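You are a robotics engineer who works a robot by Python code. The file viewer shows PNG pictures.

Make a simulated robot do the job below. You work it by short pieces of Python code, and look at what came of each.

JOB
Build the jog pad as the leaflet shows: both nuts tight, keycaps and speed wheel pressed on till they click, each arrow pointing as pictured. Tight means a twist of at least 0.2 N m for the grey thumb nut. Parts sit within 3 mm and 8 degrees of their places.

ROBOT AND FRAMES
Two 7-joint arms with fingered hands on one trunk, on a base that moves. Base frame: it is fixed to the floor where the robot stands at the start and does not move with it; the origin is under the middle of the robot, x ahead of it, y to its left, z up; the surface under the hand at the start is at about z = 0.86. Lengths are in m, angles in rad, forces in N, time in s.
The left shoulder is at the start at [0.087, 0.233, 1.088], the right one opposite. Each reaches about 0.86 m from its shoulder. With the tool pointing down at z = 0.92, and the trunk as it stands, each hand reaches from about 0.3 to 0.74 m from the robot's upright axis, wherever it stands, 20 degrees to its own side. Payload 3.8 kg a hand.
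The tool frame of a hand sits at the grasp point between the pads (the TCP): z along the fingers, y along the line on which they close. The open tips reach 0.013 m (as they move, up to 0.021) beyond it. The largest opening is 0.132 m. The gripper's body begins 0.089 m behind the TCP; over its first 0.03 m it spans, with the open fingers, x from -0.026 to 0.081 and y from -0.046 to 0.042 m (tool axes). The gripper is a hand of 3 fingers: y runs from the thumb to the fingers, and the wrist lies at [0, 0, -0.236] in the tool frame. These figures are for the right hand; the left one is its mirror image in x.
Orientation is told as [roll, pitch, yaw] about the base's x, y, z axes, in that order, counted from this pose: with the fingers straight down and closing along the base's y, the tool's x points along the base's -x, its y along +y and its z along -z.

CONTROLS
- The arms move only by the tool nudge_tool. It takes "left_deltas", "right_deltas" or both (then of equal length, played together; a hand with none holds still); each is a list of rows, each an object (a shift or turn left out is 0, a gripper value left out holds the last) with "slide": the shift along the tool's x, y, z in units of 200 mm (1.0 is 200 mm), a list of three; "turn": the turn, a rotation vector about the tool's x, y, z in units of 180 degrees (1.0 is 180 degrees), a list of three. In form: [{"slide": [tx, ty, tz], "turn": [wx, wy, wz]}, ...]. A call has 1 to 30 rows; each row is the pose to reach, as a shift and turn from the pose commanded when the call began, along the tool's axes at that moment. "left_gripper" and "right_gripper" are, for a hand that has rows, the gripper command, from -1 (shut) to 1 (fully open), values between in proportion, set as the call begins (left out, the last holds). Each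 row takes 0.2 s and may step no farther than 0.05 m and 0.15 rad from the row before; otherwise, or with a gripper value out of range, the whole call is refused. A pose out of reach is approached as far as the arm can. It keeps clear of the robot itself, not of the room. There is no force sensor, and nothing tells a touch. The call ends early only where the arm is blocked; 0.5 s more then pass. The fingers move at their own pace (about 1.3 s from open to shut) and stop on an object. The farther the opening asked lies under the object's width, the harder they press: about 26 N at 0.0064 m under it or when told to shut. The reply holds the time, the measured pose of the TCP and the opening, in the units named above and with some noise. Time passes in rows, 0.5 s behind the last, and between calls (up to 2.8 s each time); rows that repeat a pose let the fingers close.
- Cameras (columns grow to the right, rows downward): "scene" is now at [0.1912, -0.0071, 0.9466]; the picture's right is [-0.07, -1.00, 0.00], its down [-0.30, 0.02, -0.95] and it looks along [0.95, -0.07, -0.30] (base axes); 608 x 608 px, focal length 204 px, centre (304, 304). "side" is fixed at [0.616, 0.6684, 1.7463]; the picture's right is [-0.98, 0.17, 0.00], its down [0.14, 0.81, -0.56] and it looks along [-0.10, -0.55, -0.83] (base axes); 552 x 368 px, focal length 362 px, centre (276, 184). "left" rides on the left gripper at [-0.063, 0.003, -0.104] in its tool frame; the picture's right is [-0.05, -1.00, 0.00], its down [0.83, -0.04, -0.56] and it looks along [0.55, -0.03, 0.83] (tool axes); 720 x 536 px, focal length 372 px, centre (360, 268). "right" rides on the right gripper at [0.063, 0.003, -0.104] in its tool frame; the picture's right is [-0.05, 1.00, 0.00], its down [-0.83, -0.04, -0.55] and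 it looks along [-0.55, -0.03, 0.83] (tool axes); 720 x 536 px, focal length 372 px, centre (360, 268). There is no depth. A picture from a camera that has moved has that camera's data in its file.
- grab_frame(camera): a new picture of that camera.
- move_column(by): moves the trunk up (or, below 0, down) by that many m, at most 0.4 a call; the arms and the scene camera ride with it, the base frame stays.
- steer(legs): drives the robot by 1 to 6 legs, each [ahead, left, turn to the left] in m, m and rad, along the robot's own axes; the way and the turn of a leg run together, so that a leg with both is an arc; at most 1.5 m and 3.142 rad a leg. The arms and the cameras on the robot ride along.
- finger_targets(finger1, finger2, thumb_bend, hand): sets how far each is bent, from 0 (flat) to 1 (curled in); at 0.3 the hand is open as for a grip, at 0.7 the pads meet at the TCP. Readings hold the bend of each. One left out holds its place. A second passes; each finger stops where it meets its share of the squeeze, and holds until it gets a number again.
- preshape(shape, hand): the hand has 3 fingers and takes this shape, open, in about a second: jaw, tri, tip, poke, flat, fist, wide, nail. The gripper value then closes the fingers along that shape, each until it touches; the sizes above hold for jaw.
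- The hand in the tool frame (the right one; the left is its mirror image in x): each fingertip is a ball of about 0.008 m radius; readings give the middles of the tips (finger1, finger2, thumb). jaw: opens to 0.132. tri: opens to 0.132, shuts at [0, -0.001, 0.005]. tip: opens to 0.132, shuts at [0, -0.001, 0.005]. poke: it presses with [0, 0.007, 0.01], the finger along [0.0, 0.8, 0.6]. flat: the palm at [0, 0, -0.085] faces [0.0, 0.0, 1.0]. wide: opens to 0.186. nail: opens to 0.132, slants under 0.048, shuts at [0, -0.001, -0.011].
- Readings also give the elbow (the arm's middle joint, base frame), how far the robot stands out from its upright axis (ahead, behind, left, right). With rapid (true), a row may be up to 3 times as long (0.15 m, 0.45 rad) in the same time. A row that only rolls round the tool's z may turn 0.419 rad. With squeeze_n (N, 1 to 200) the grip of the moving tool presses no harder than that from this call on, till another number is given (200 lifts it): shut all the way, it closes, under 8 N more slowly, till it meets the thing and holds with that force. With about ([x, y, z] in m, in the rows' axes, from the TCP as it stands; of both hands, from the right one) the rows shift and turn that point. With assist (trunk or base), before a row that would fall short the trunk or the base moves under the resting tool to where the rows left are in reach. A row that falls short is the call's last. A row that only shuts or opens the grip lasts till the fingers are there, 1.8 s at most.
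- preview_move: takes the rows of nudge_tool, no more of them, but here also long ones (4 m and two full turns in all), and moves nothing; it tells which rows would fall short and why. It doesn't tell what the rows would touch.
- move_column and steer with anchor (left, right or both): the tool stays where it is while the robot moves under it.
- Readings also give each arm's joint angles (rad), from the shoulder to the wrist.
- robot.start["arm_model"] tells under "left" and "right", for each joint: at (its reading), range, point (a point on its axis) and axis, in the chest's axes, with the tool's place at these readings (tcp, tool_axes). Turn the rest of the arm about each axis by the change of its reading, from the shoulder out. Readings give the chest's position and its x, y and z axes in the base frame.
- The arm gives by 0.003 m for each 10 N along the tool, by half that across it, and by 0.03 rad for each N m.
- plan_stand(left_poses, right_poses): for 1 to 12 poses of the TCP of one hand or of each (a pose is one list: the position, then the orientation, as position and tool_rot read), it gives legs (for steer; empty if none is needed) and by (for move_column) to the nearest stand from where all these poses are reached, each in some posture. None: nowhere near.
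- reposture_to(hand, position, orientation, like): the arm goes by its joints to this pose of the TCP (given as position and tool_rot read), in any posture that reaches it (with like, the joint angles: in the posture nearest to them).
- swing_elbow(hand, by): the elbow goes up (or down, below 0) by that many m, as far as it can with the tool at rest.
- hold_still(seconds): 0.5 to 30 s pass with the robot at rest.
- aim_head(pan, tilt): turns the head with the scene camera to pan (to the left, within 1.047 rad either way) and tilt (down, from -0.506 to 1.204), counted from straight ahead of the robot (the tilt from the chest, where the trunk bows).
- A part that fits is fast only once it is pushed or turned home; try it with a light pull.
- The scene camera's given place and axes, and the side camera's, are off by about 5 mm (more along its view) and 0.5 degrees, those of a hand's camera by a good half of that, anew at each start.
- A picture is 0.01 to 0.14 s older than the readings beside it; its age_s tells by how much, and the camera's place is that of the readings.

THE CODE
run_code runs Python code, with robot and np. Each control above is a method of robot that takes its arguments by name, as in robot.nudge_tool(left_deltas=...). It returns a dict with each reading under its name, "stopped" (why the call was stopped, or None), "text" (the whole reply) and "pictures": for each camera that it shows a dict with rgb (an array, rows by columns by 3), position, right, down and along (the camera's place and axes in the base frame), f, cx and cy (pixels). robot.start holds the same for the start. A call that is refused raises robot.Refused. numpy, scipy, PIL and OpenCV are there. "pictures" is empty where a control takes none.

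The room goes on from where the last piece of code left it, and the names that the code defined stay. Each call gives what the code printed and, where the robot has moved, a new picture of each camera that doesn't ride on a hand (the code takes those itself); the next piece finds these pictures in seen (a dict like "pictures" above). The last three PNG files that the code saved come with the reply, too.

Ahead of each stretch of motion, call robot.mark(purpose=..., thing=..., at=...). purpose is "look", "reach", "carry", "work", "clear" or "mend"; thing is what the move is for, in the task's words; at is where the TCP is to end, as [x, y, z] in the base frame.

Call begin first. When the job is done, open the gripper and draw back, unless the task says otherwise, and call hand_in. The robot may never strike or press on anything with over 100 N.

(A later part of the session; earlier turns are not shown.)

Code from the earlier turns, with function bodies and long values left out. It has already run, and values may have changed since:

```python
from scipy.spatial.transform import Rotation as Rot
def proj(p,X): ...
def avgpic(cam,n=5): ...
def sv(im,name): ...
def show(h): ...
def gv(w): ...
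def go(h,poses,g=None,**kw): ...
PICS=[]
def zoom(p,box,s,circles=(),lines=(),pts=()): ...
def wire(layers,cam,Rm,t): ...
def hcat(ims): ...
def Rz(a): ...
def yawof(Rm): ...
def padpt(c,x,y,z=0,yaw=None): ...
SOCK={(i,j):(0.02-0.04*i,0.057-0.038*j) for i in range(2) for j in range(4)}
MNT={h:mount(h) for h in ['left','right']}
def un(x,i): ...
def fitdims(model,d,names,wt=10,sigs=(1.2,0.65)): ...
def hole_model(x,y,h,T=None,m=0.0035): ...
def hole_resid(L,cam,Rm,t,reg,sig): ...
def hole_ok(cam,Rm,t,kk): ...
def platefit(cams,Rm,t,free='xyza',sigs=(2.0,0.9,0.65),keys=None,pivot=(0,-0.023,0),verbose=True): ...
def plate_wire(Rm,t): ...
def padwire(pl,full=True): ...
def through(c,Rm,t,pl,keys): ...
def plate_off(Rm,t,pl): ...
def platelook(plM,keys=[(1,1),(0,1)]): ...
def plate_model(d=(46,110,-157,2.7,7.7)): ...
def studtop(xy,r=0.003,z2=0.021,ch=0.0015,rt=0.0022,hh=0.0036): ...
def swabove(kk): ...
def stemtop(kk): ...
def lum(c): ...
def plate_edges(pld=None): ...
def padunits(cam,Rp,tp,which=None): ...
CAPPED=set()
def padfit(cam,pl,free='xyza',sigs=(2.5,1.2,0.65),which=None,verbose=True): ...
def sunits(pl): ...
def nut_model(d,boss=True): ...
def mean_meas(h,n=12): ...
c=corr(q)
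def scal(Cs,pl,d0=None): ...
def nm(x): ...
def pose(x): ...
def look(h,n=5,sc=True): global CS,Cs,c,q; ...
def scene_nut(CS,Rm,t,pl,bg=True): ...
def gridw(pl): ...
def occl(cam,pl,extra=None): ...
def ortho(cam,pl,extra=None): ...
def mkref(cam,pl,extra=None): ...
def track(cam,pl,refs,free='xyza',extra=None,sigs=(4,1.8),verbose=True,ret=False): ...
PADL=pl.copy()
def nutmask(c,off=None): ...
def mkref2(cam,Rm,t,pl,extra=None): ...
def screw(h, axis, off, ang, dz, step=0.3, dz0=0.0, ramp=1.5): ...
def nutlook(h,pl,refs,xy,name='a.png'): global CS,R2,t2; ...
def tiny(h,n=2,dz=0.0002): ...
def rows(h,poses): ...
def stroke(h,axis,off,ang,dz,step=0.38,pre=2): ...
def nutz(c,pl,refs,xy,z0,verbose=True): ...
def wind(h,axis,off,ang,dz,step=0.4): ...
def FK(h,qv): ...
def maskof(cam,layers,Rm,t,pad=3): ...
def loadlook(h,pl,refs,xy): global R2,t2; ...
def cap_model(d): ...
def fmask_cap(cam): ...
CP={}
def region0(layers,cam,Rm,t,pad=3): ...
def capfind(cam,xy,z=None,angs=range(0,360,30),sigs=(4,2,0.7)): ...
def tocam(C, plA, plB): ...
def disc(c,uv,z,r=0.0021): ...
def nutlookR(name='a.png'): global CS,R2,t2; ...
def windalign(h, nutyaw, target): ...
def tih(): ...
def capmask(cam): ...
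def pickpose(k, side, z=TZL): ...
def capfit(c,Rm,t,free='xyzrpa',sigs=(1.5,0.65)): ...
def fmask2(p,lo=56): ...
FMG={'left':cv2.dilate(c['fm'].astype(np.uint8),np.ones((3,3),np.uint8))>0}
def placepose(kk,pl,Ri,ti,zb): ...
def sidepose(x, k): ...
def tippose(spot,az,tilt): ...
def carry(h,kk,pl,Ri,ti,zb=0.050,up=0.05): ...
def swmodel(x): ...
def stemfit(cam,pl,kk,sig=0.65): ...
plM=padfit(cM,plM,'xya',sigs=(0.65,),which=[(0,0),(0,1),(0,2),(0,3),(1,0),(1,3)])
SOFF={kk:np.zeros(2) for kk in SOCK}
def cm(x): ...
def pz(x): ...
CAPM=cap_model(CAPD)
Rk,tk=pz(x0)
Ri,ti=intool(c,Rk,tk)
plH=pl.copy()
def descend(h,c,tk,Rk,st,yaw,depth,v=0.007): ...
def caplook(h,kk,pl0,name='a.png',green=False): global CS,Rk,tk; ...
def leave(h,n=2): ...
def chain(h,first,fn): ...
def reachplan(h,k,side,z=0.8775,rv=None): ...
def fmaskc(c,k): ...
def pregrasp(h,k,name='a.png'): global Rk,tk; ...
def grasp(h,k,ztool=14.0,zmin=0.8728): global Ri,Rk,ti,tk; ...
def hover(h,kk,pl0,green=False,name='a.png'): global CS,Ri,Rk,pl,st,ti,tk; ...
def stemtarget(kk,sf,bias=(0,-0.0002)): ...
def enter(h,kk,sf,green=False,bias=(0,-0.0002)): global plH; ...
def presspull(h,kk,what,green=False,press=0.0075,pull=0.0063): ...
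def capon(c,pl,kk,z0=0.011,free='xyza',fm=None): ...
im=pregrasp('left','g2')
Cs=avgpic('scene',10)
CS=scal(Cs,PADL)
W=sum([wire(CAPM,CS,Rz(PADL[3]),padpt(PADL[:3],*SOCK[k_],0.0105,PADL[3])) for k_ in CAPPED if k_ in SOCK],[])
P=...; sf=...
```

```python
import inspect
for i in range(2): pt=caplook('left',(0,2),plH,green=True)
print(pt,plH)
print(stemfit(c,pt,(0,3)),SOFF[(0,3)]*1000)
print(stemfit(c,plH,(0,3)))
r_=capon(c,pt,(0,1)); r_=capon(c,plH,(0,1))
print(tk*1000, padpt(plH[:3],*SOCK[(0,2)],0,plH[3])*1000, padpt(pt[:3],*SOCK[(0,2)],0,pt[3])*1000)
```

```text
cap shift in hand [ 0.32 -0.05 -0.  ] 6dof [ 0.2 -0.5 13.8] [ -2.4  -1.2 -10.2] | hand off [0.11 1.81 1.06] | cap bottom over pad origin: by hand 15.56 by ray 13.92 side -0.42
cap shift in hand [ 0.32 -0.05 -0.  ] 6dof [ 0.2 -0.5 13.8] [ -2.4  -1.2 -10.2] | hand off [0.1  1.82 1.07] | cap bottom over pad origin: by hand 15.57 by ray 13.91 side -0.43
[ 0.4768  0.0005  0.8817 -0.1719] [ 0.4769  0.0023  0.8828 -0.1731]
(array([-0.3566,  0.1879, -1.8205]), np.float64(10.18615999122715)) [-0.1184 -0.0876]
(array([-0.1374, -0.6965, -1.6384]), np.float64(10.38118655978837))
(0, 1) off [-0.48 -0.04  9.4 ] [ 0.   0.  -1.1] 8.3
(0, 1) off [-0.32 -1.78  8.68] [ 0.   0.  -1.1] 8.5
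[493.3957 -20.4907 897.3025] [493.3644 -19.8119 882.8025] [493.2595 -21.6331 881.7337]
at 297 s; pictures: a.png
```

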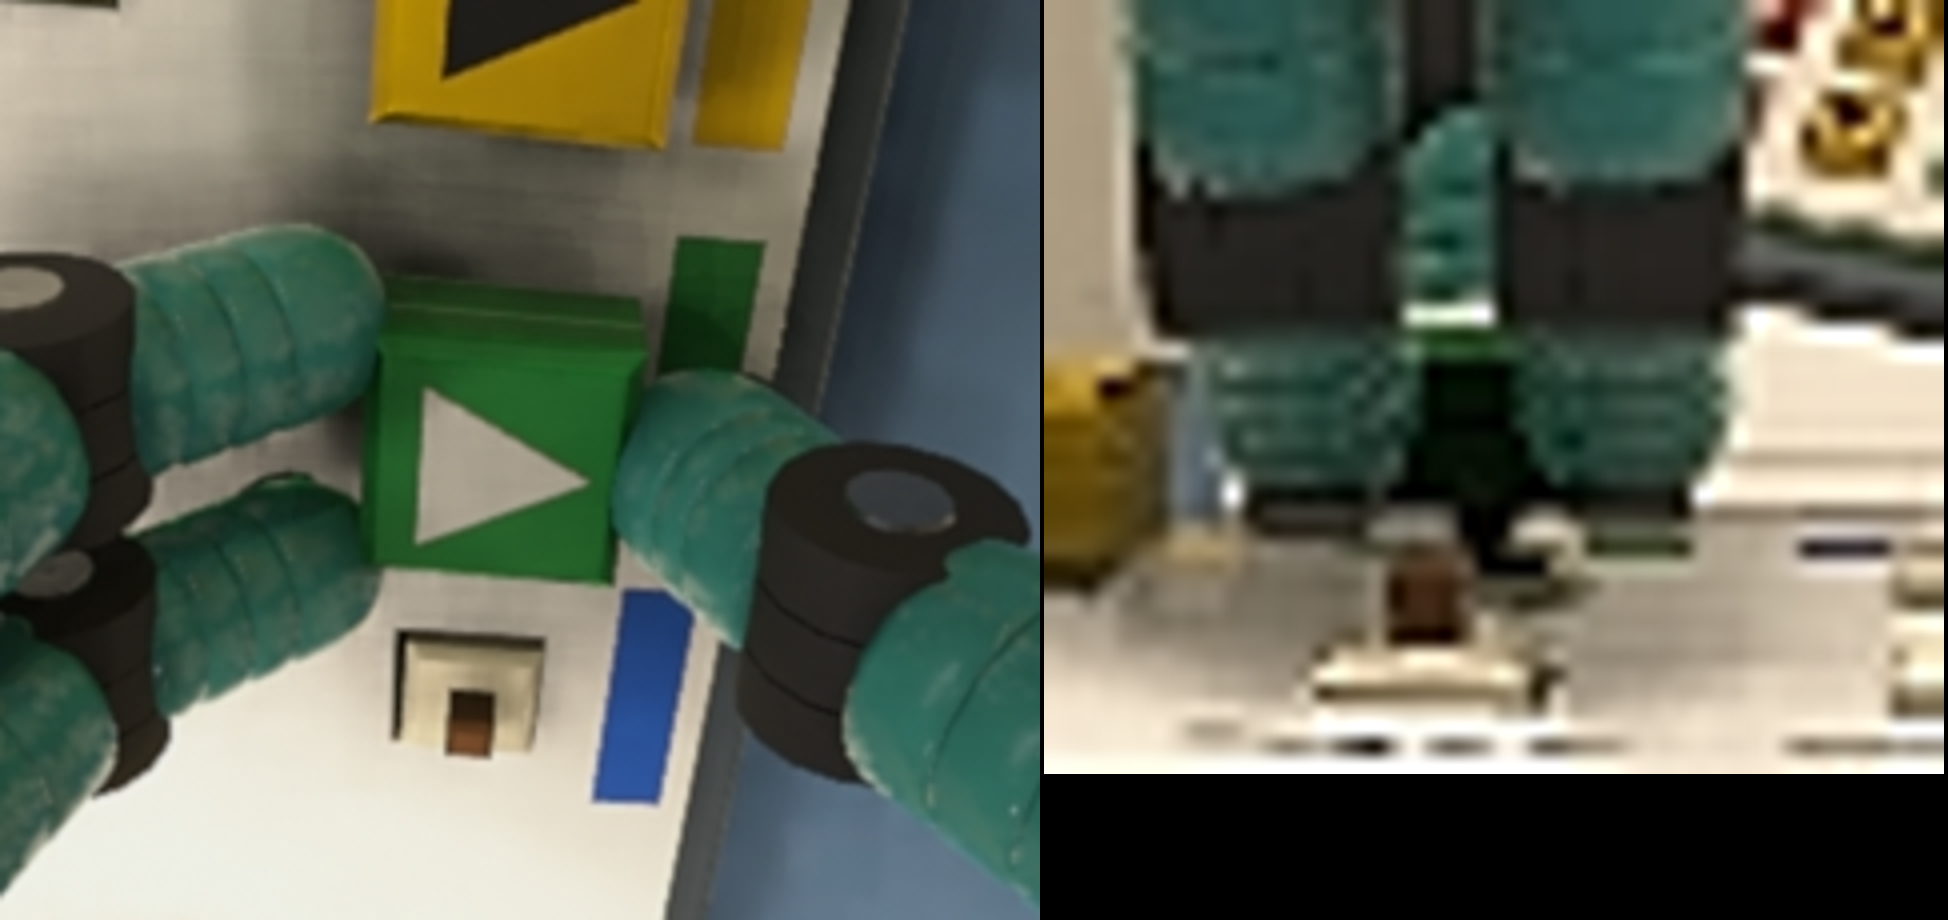

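```python
look('left',6); c['fm']=FMG['left']
CSx=scal(Cs,PADL); CSx['fm']=fmask2(CSx,74)
R0_=Rz(PADL[3]); 
Ls=[]
for z in (0.0145,0.0167):
    t0=padpt(PADL[:3],*SOCK[(0,2)],z,PADL[3])
    uv=proj(CSx,t0)
    t1=padpt(PADL[:3],*SOCK[(0,1)],0.0105,PADL[3])
    C2=dict(CSx); C2['rgb']=np.clip((CSx['rgb']/255.)**0.55*255,0,255).astype(CSx['rgb'].dtype)
    Ls.append(zoom(C2,(uv[0]-35,250,uv[0]+18,285),18,lines=wire(CAPM,CSx,R0_,t0)+wire(CAPM,CSx,R0_,t1)))
sv(hcat(Ls),'a.png')
sv(zoom(C2,(uv[0]-35,250,uv[0]+18,285),25),'b.png')
```

```text
scene [ 5.   1.4 -3.5 -1.8  6.4 -8.7] 23.3
at 297 s; pictures: a.png, b.png
```

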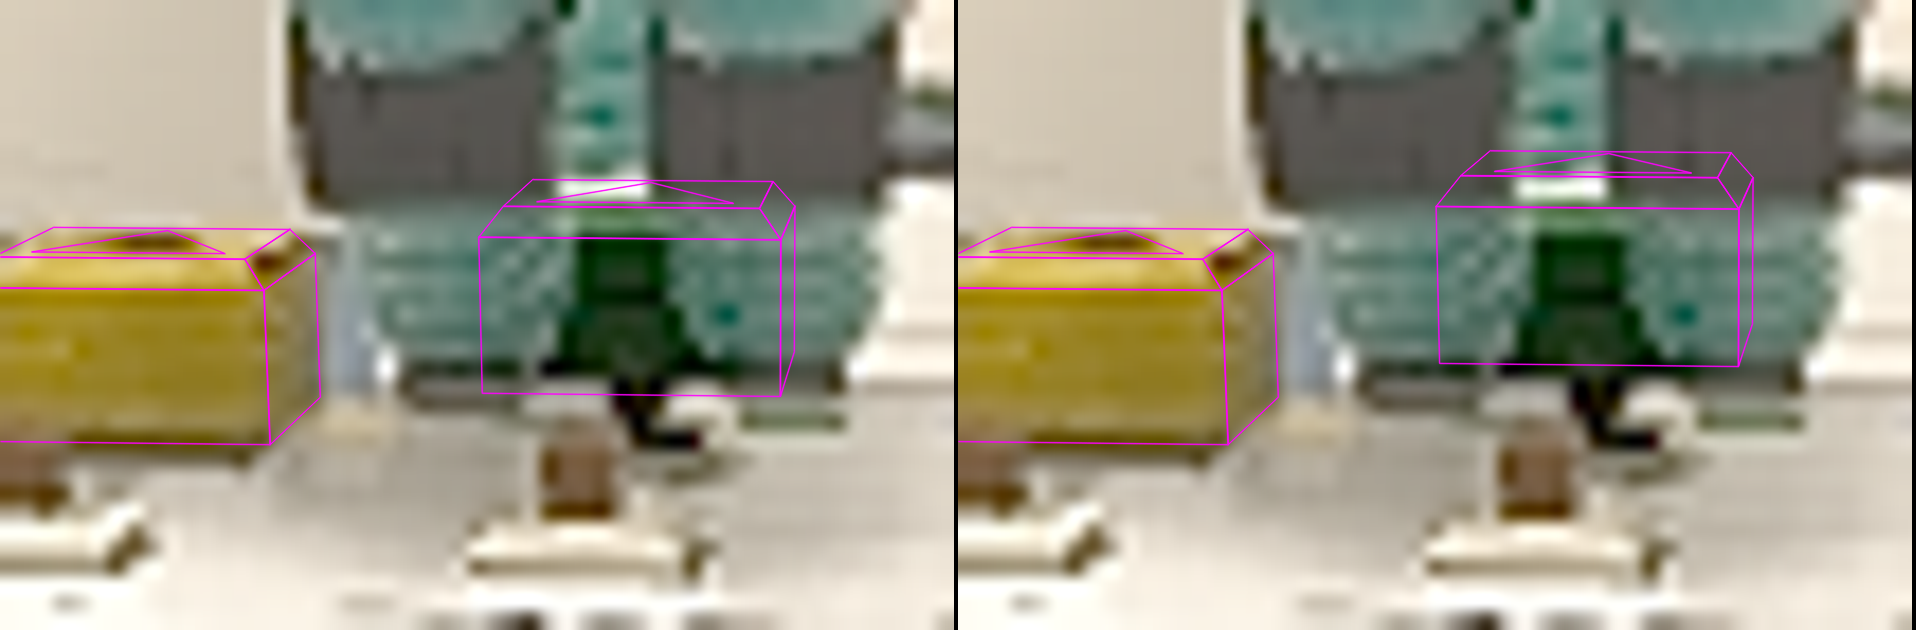

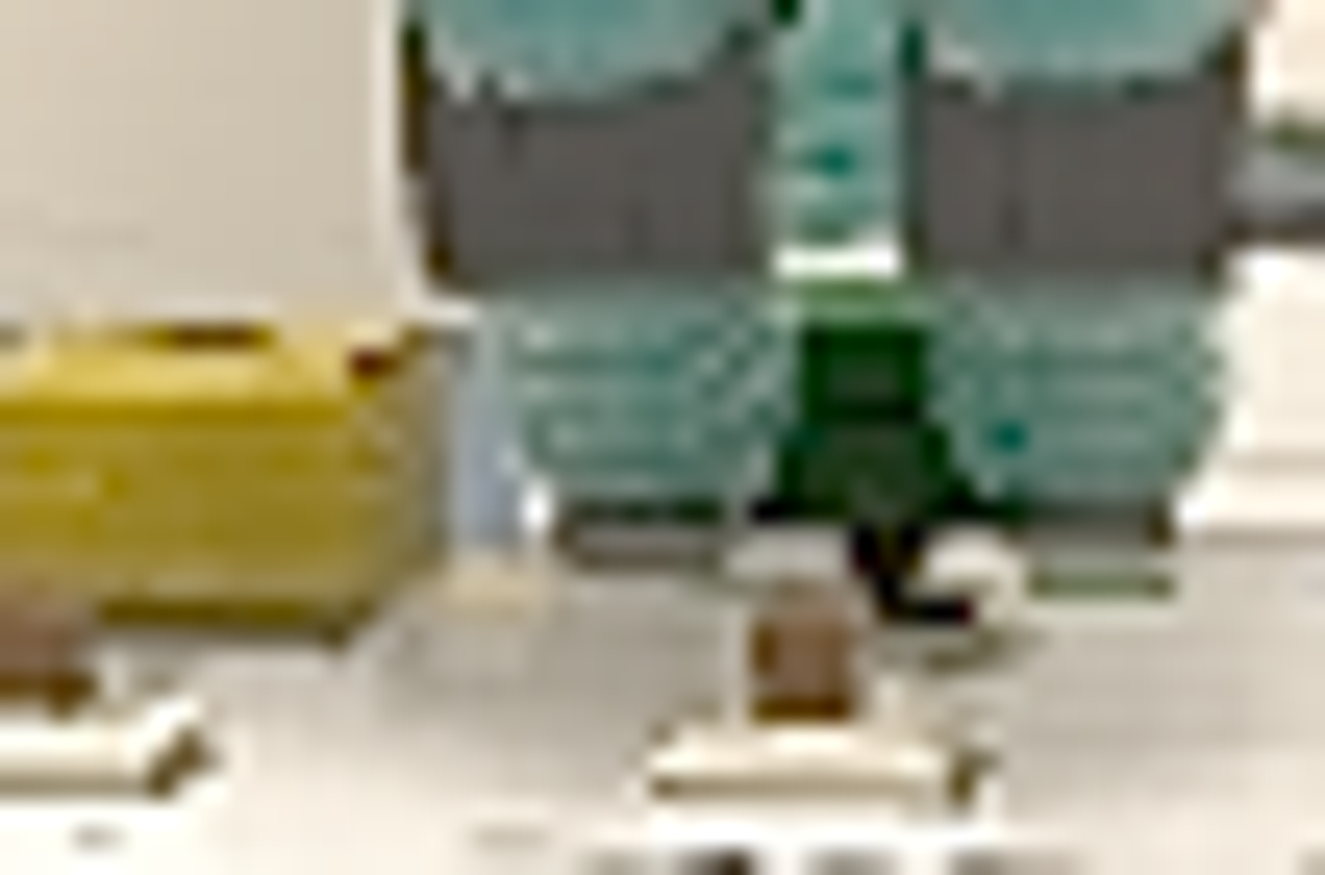

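```python
for p_ in PICS[-22:]:
    tcp,R=p_['cmd']; m,ax=MNT[p_['hand']]
    print(p_['id'],p_['hand'],(tcp*1000).round(1),'cam-cmd',((p_['position']-(tcp+R@m))*1000).round(2),'tcp-cmd',((p_['tcp']-tcp)*1000).round(2),(Rot.from_matrix(p_['R']@R.T).as_rotvec()*1000).round(1))
```

```text
119 left [513.7 252.6 873.7] cam-cmd [0.42 1.5  2.1 ] tcp-cmd [-0.33 -0.11  0.9 ] [-4.6 -3.9  1.4]
120 left [513.6 252.2 873.3] cam-cmd [-0.47  1.51  1.6 ] tcp-cmd [-1.83 -1.1   0.9 ] [-4.6 -3.9  1.4]
121 left [513.6 252.2 884.3] cam-cmd [ 0.03 -0.29  1.7 ] tcp-cmd [-2.43 -1.9   1.1 ] [-4.6 -3.9  1.4]
122 left [506.4  55.4 945.5] cam-cmd [1.27 0.09 1.28] tcp-cmd [-0.15  1.08  1.28] [-2.9  0.6  7.5]
123 left [506.4  55.3 912.5] cam-cmd [-0.36  0.48  2.01] tcp-cmd [-0.25 -1.13  1.11] [-2.9  0.7  7.6]
124 left [506.6  55.8 907. ] cam-cmd [0.24 0.08 2.51] tcp-cmd [-1.65 -1.03  3.21] [-3.9  0.9  7.6]
125 left [506.6  55.4 904. ] cam-cmd [0.44 0.28 4.41] tcp-cmd [-1.75 -0.63  4.61] [-3.9  0.9  6.6]
126 left [506.6  55.4 909.8] cam-cmd [0.44 0.18 0.61] tcp-cmd [-0.55 -0.83  0.81] [-2.5  2.6  7.6]
127 left [506.6  55.4 911.2] cam-cmd [ 0.64  0.28 -0.29] tcp-cmd [-0.35 -0.73 -0.09] [-2.5  2.6  7.6]
128 left [552.  337.2 877.5] cam-cmd [-0.72  1.03  0.3 ] tcp-cmd [-1.9 -0.4  0.1] [-4.5  3.   5.4]
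129 left [553.3 337.5 872.9] cam-cmd [ 0.58 -1.15  1.19] tcp-cmd [-2.09 -0.88  1.29] [-4.7  1.7  6.5]
130 left [499.2  17.  948. ] cam-cmd [-0.49  0.76  1.39] tcp-cmd [0.76 0.47 1.09] [-5.8 -4.   2.8]
131 left [498.1  15.9 912.8] cam-cmd [0.49 0.31 1.38] tcp-cmd [-1.48 -0.18  1.28] [-3.2 -5.5 -0.1]
132 left [498.1  15.9 905.3] cam-cmd [ 0.29 -0.79  3.98] tcp-cmd [-0.98 -0.78  3.18] [-3.2 -5.5 -0.1]
133 left [498.1  15.9 911.6] cam-cmd [ 1.29 -0.39  0.48] tcp-cmd [-1.58 -0.98 -0.02] [-2.4 -1.6 -1.1]
134 left [380.5 226.5 877.5] cam-cmd [-1.66 -0.62 -0.2 ] tcp-cmd [-2.9 -1.1 -0.5] [-3.6 -4.8  5.9]
135 left [382.6 227.6 873. ] cam-cmd [1.18 0.29 2.04] tcp-cmd [-1.73 -1.68  0.14] [-3.4 -6.2  1.2]
136 left [492.8 -20.9 947.2] cam-cmd [-0.18 -0.26  4.03] tcp-cmd [-0.73 -1.12  1.43] [-5.4 -2.3  2.8]
137 left [492.7 -20.7 910.8] cam-cmd [1.21 0.13 3.24] tcp-cmd [ 0.3  -0.36  1.94] [-6.9 -6.1  2.3]
138 left [492.7 -20.7 910.8] cam-cmd [1.21 0.13 3.24] tcp-cmd [ 0.3  -0.36  1.94] [-6.9 -6.1  2.3]
139 left [492.7 -20.7 910.8] cam-cmd [1.21 0.13 3.24] tcp-cmd [ 0.3  -0.36  1.94] [-6.9 -6.1  2.3]
140 left [492.7 -20.7 910.8] cam-cmd [1.21 0.13 3.24] tcp-cmd [ 0.3  -0.36  1.94] [-6.9 -6.1  2.3]
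at 297 s; pictures: none, as the robot has not moved
```

```python
plH=pt.copy()
presspull('left',(0,2),'green keycap (far row)',green=True,press=0.008,pull=0.0058)
```

```text
t 298.1 left [ 0.491  -0.0215  0.9083] [-0.007  0.004  1.425] err mm [-1.7 -0.8  5.5] rot err [-0.005  -0.0063 -0.0007] w 0.0209 bend [0.65, 0.65, 0.65] tips [[-11.9, 16.8, 3.9], [11.8, 17.1, 4.4], [-0.8, -17.8, 3.3]] q [2.22, 0.696, -1.447, 1.644, -1.333, 1.48, 1.311]
cap shift in hand [ 0.77 -0.29 -0.  ] 6dof [-0.5 -0.5 12.8] [  0.2   0.3 -11.2] | hand off [-0.32 -0.88  2.73] | cap bottom over pad origin: by hand 10.3 by ray 10.94 side -0.44
t 298.9 left [ 0.4922 -0.0224  0.9087] [-0.003  0.005  1.428] err mm [-0.5 -1.7  0.1] rot err [-0.0054 -0.0023  0.0023] w 0.0205 bend [0.65, 0.65, 0.65] tips [[-11.9, 16.8, 3.9], [11.8, 17.1, 4.4], [0.4, -16.8, 3.6]] q [2.222, 0.696, -1.445, 1.644, -1.328, 1.485, 1.309]
cap shift in hand [ 0.36 -0.38 -0.  ] 6dof [-0.2 -0.6 13.6] [ -0.5   0.3 -11.3] | hand off [-0.44 -0.81 -2.42] | cap bottom over pad origin: by hand 10.95 by ray 10.81 side -0.45
at 299 s; pictures: scene, side, b.png, c.png
```

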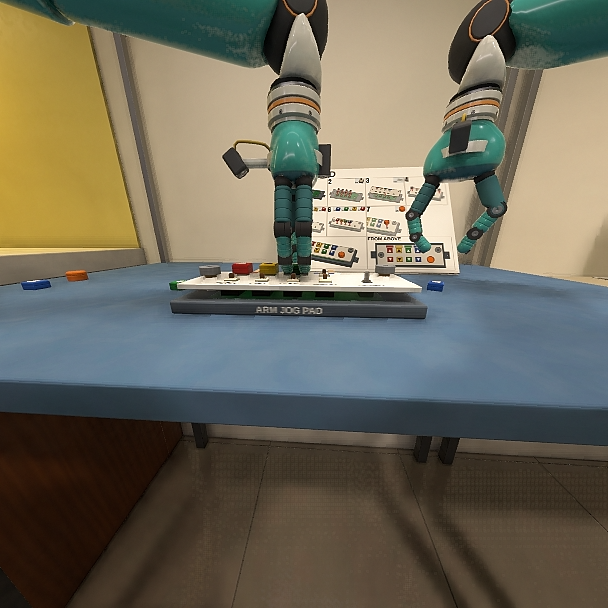

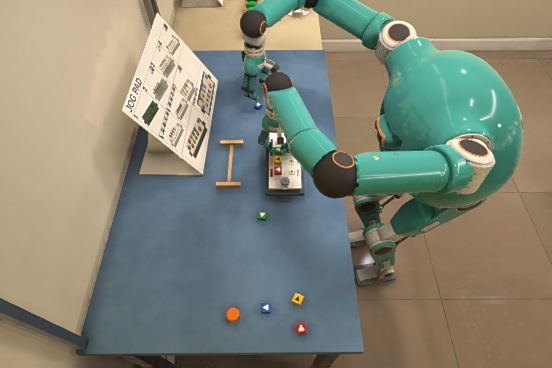

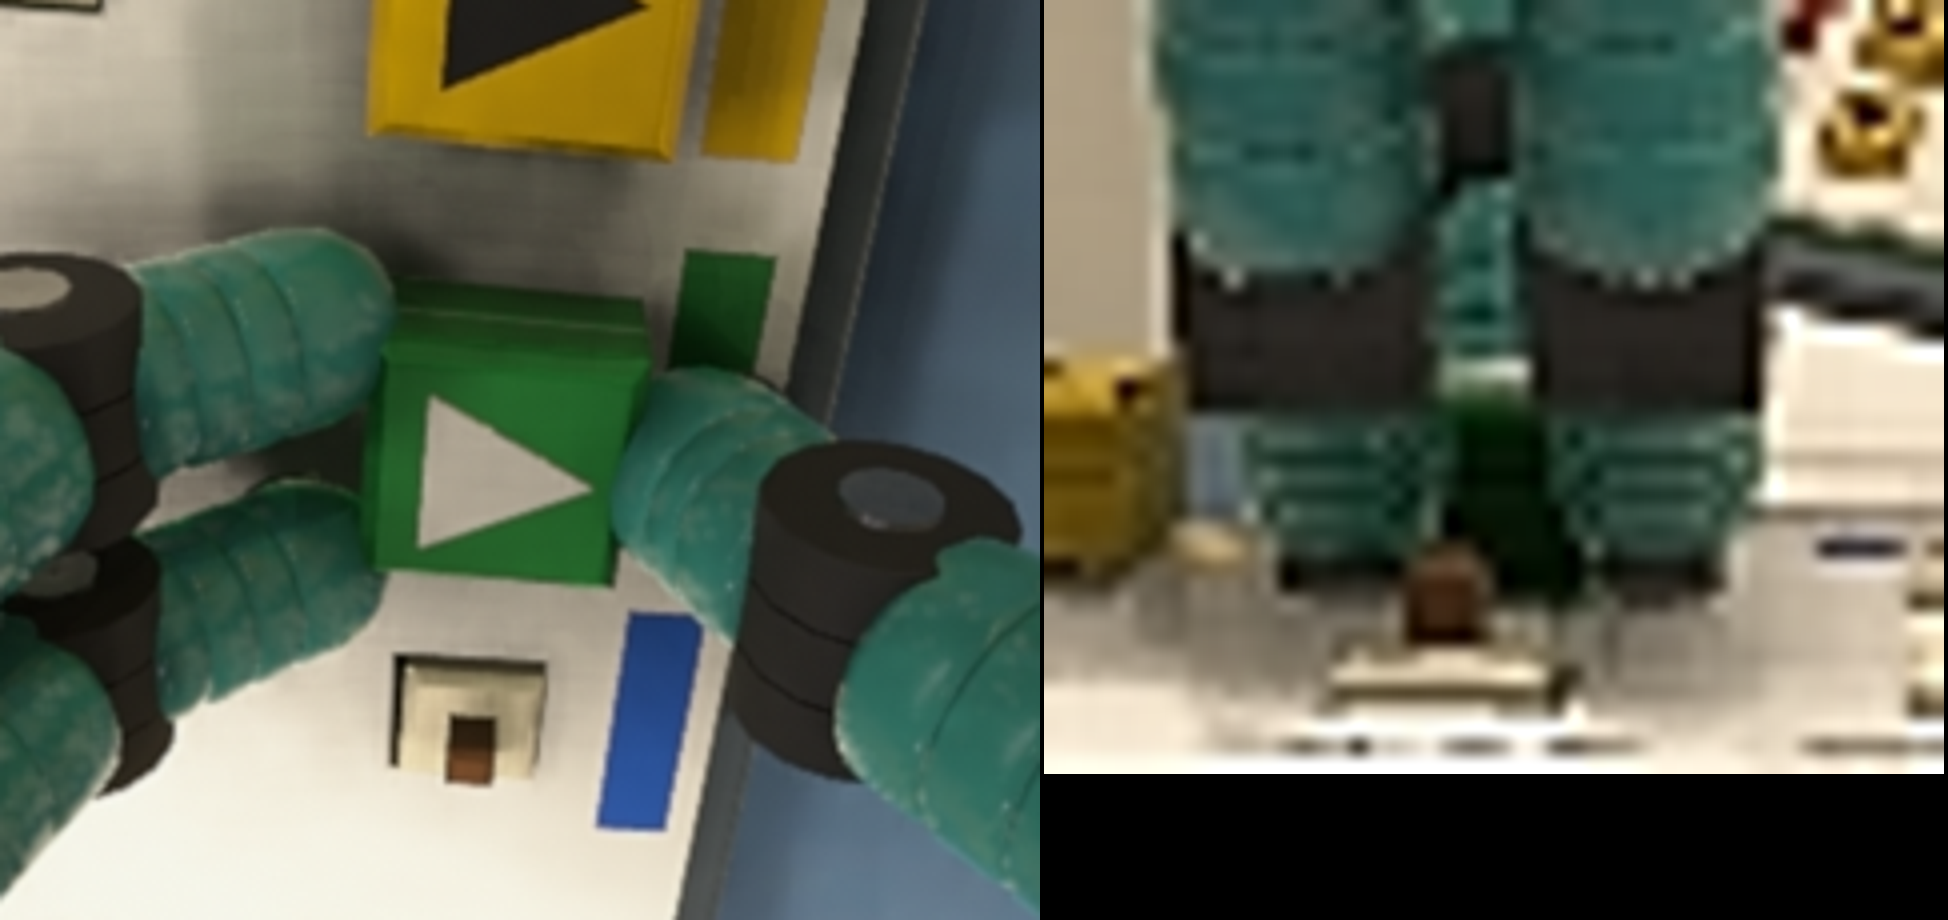

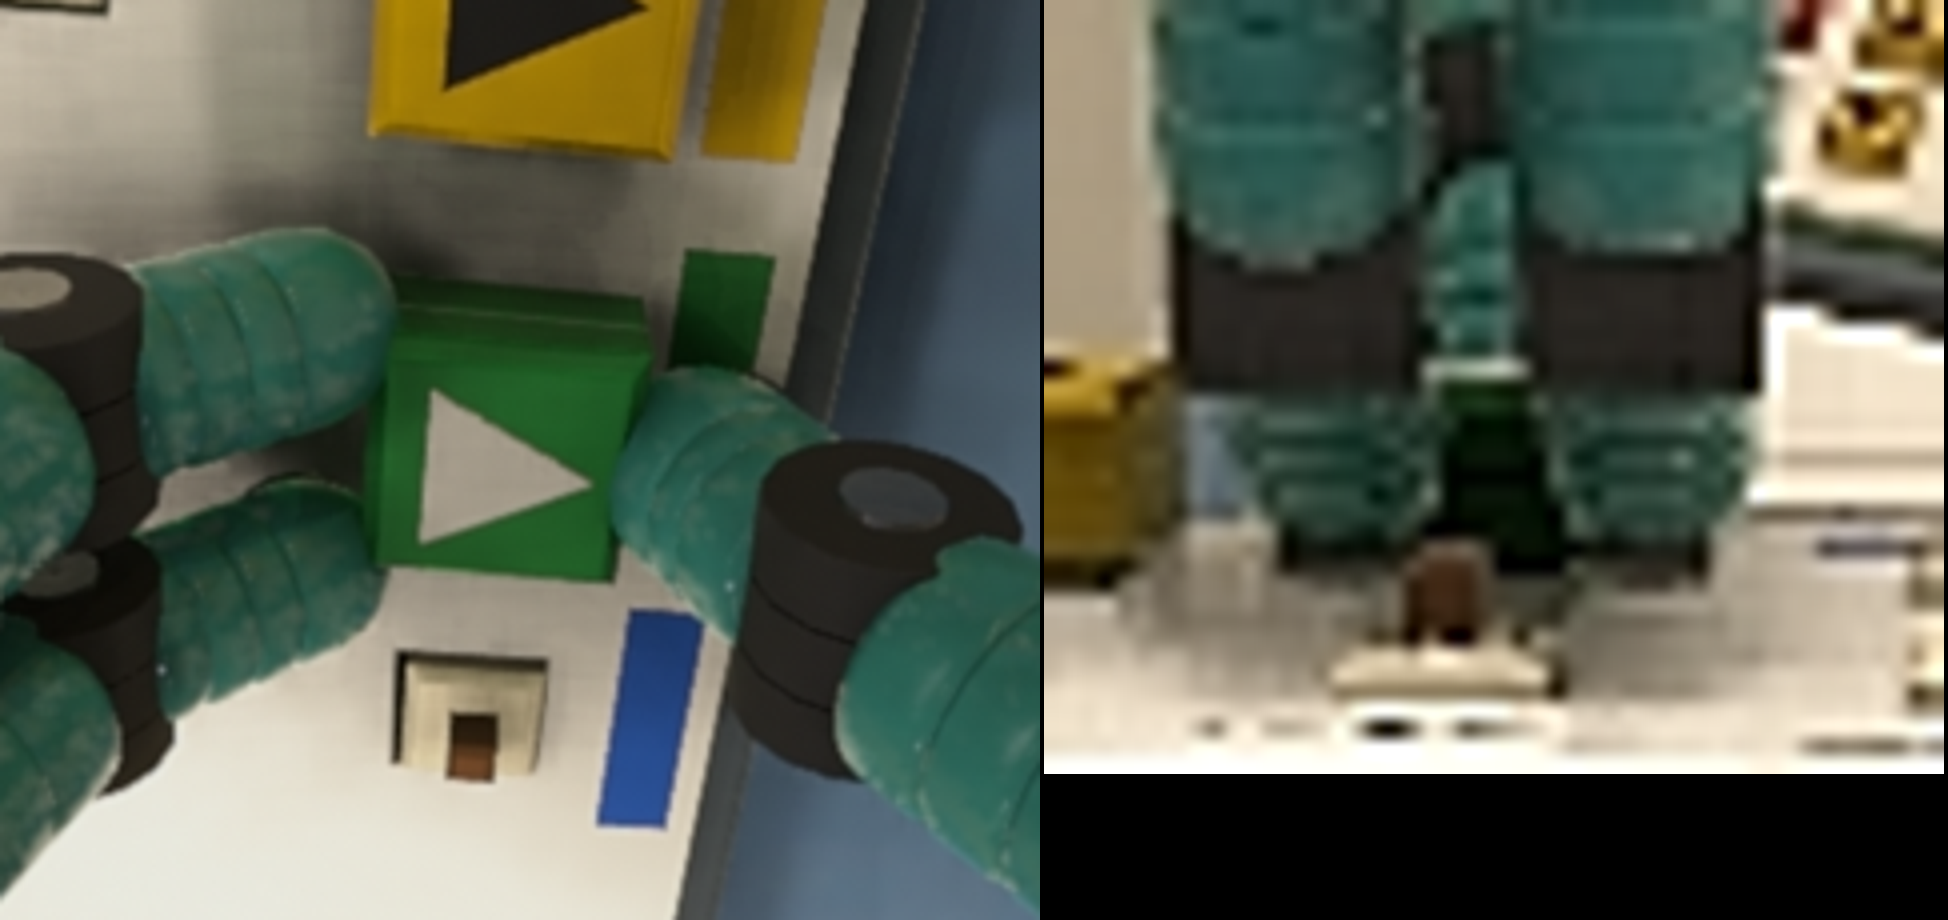

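```python
CAPPED.add((0,2))
print(CP)
P=chain('left',leave('left'),lambda:reachplan('left','bl',90,z=0.8775))
for p_,R_ in P: print((p_*1000).round(1),round((yawof(R_)+360)%360-180,1))
```

```text
{'bR': array([ 0.5173, -0.2566,  0.857 ]), 'bl': array([ 0.6041,  0.4237, -0.1808]), 'g1': array([0.5724, 0.1732, 1.2039]), 'g2': array([0.3805, 0.2265, 0.9303]), 'y1': array([0.552 , 0.3372, 0.5928]), 'y2': array([ 0.5255,  0.4134, -2.2044]), 'r1': array([0.5135, 0.2496, 0.5358]), 'r2': array([ 0.5321,  0.4801, -1.6197])}
[492.7 -20.7 908.2] 81.7
[492.7 -20.7 907.8] 81.7
[492.7 -20.6 915.7] 81.7
[494.6 -13.  937.1] 81.7
[502.8  19.4 951.8] 81.5
[512.1  56.6 957.6] 81.3
[521.5  94.2 960.2] 81.1
[530.9 131.8 961. ] 80.9
[540.4 169.4 960.7] 80.7
[549.8 207.  959.3] 80.6
[559.2 244.6 956.8] 80.4
[568.6 282.1 953.3] 80.2
[578.  319.4 948.2] 80.0
[587.2 356.3 941.1] 79.8
[596.3 392.3 929.7] 79.6
[603.2 420.  907.7] 79.6
[604.1 423.7 885.1] 79.6
[604.1 423.7 877.5] 79.6
at 299 s; pictures: none, as the robot has not moved
```

```python
CP['bl'][:2]=[0.605,0.421]
P=chain('left',leave('left'),lambda:reachplan('left','bl',90,z=0.8775))
robot.mark(purpose='reach',thing='blue keycap (far row)',at=P[-1][0].tolist())
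go('left',P,g=gv(0.033)); show('left')
im=pregrasp('left','bl'); sv(im,'a.png')
```

```text
t 303.8 left [0.6023 0.421  0.8782] [-0.002  0.004  1.389] err mm [-2.7  0.   0.7] rot err [-0.0043 -0.0012 -0.001 ] w 0.0327 bend [0.6, 0.6, 0.6] tips [[-11.9, 23.6, 4.3], [12.2, 24.3, 4.8], [0.4, -25.9, 3.4]] q [1.871, 1.464, -1.421, 1.365, -1.372, 1.485, 0.176]
arrow check 5.7 [20.8, 24.5, 27.0]
cap [0.6045 0.4203 0.8589] -9.5 in tool [ 0.82  0.4  18.56] rel yaw -89.1 5.2
at 304 s; pictures: scene, side, a.png
```

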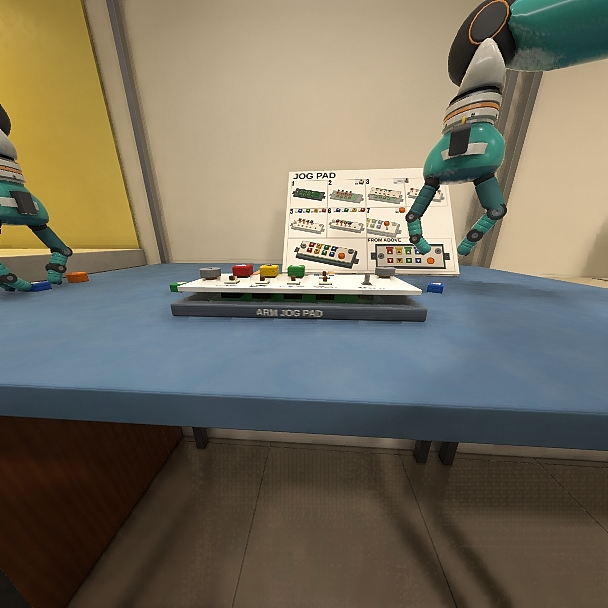

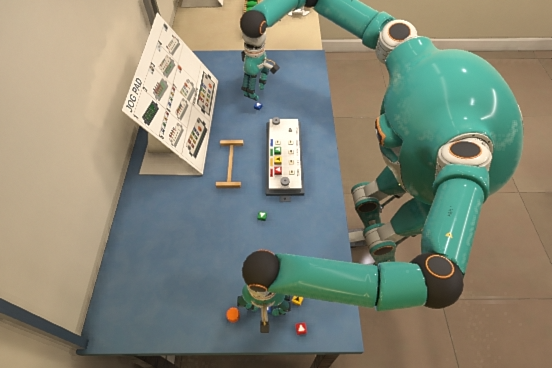

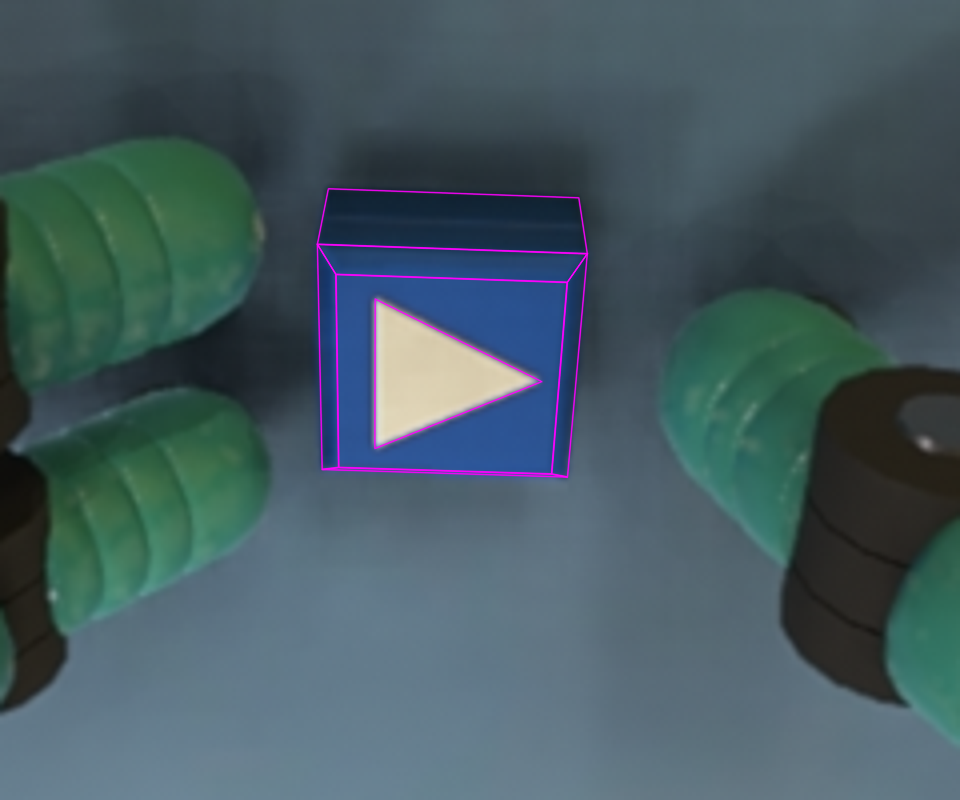

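```python
robot.mark(purpose='reach',thing='blue keycap (far row)',at=[0.6047,0.4204,0.873])
ok=grasp('left','bl',ztool=14,zmin=0.8726)
sv(zoom(c,(240,150,480,350),4,lines=wire(CAPM,c,Rk,tk)),'b.png')
if ok:
    P=carry('left',(0,3),PADL,Ri,ti,zb=0.049,up=0.06)
    robot.mark(purpose='carry',thing='blue keycap (far row)',at=(P[-1][0]-[0,0,0.035]).tolist())
    go('left',P); show('left')
    sf=hover('left',(0,3),plM)
```

```text
t 306.1 left [0.6031 0.4186 0.8731] [-0.003  0.002  1.406] err mm [-1.6 -1.8  0.5] rot err [-0.0025 -0.0026  0.001 ] w 0.0206 bend [0.65, 0.64, 0.64] tips [[-11.9, 16.8, 5.2], [11.9, 17.7, 4.7], [-0.2, -16.7, 1.9]] q [1.866, 1.463, -1.422, 1.368, -1.375, 1.477, 0.197]
cap [0.6053 0.4202 0.858 ] [ -1.1  -1.1 -11.8] in tool [ 0.16 -0.68 14.64] 5.6
grip ok True
t 309.9 left [ 0.4845 -0.0594  0.9492] [-0.002  0.006  1.441] err mm [-1.5 -1.7  1.5] rot err [-0.0062 -0.0012  0.0047] w 0.0203 bend [0.65, 0.64, 0.64] tips [[-13.0, 16.9, 4.4], [11.9, 17.7, 4.7], [-0.2, -16.7, 1.9]] q [2.281, 0.597, -1.389, 1.527, -1.285, 1.559, 1.335]
cap [ 0.487  -0.0574  0.9334] [  0.9  -0.7 -10.7] in tool [-0.37 -0.9  14.31] 12.3
track [ 477.56    2.61  883.66 -179.28] [0. 0.] 21 0.151
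scene [ 5.1  1.3 -3.6 -1.6  6.3 -8.6] 22.5
two views [486.98 -57.46 933.43   0.84  -0.75 -10.65] in tool [-0.35 -0.91 14.31] | stem-cap [ -0.04   0.35 -33.06] | stem seen (array([-0.1741, -0.4261, -0.6066]), np.float64(5.845908514561783)) ref [-0.12 -0.09]
at 310 s; pictures: scene, side, b.png, a.png
```

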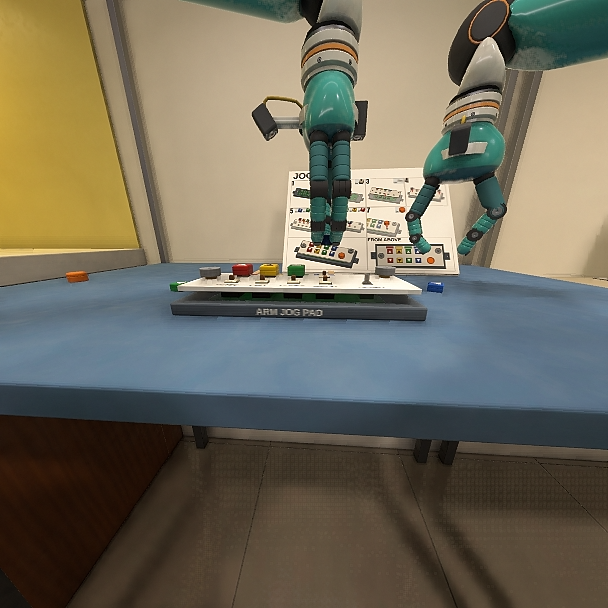

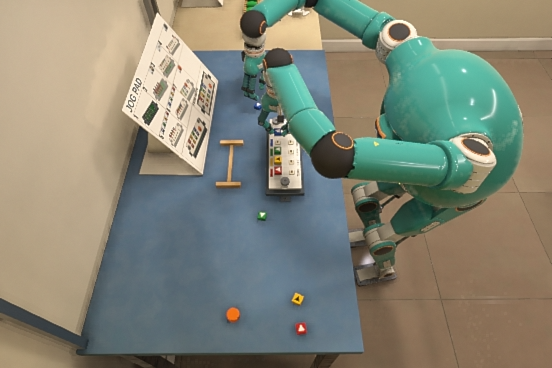

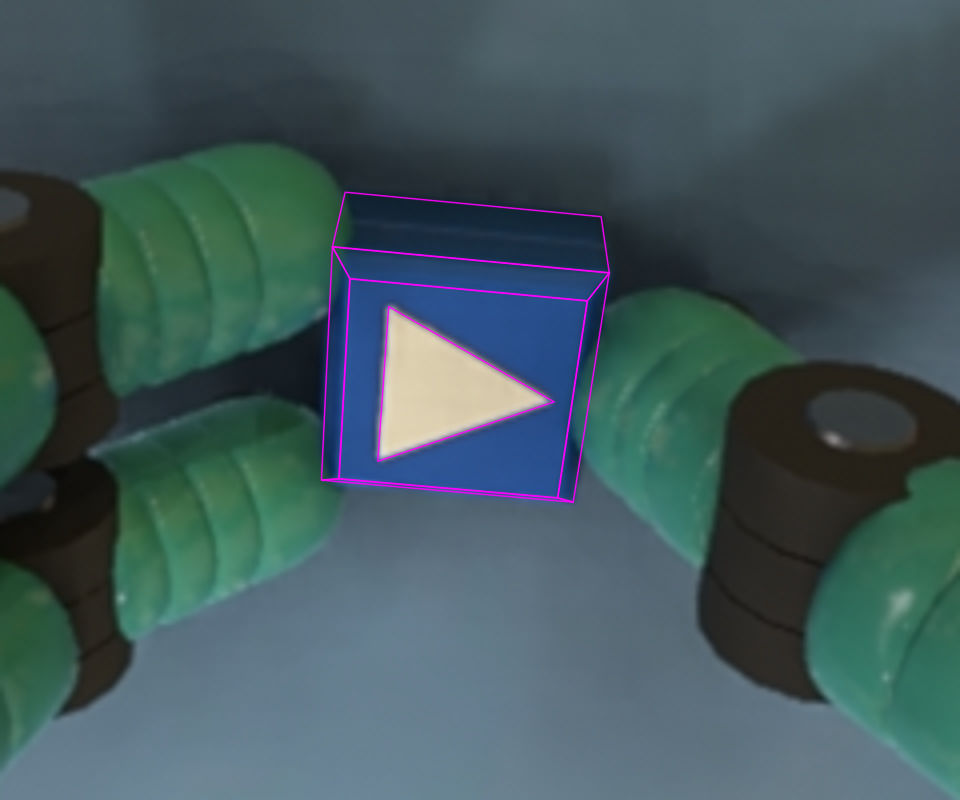

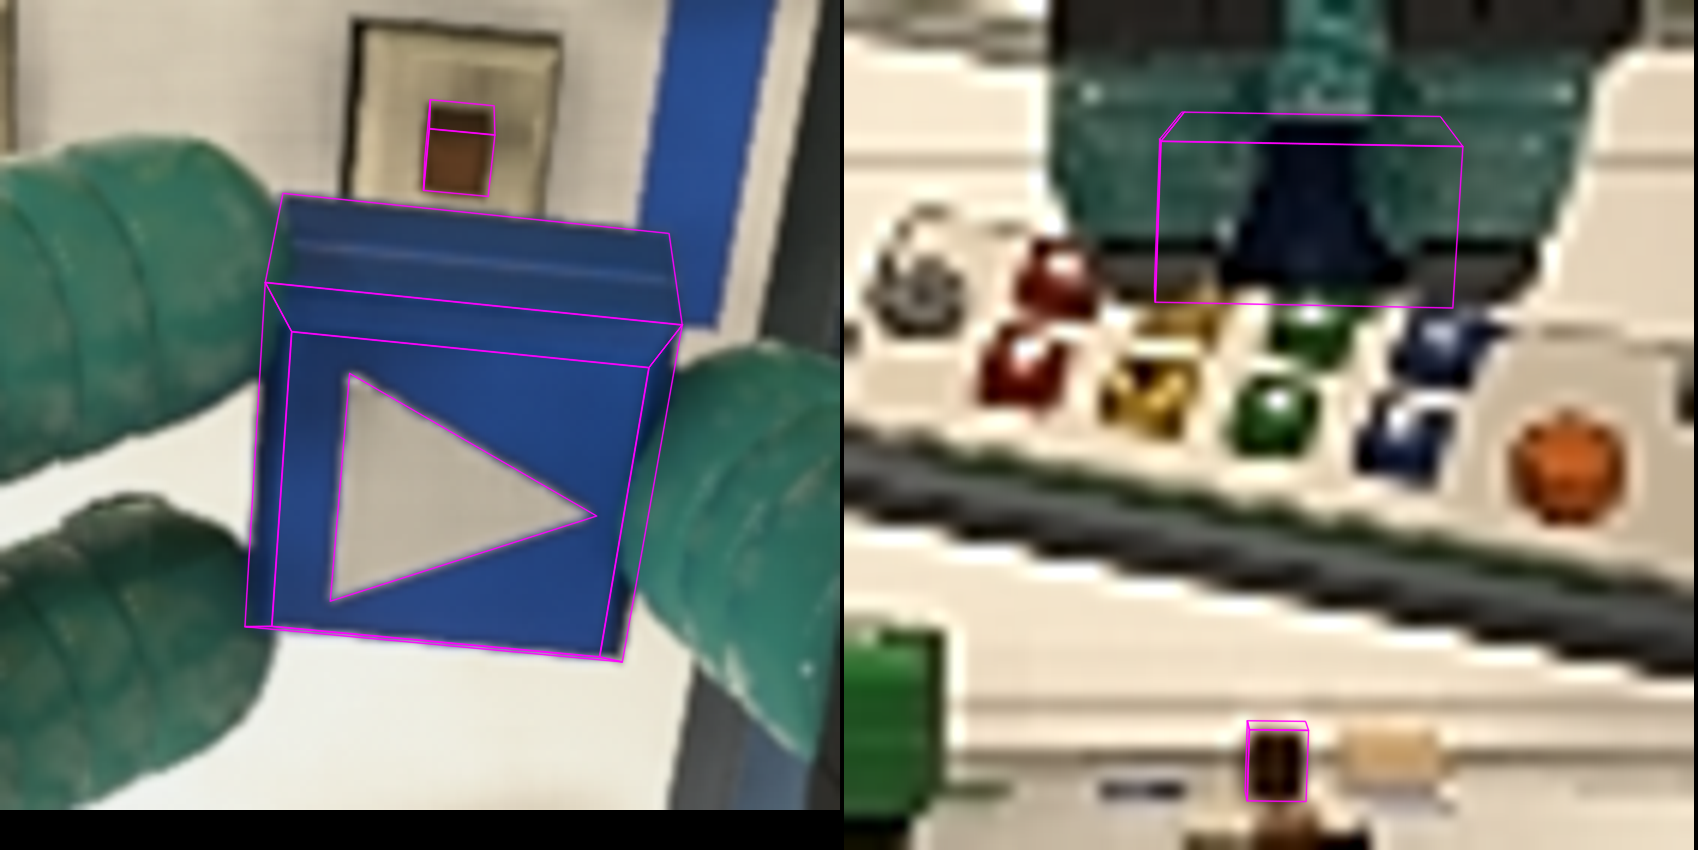

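```python
if enter('left',(0,3),sf): presspull('left',(0,3),'blue keycap (far row)',press=0.0078,pull=0.0058)
```

```text
move mm [ -0.19  -0.17 -35.26] turn 0.08
t 311.7 left [ 0.4866 -0.059   0.9148] [-0.002 -0.001  1.443] err mm [ 0.8 -1.1  2.3] rot err [ 0.0007 -0.0021  0.0053] w 0.0203 bend [0.65, 0.64, 0.64] tips [[-13.0, 16.9, 4.4], [11.9, 17.7, 4.7], [-0.2, -16.7, 1.9]] q [2.232, 0.581, -1.422, 1.546, -1.333, 1.511, 1.349]
cap shift in hand [ 0.1  -0.01 -0.  ] 6dof [-0.1 -0.8 14.4] [  0.1  -0.1 -10.9] | hand off [0.5  6.47 4.43] | cap bottom over pad origin: by hand 18.93 by ray 9.4 side -0.38
entered free? 4.43 0.1
at 312 s; pictures: scene, side, a.png
```

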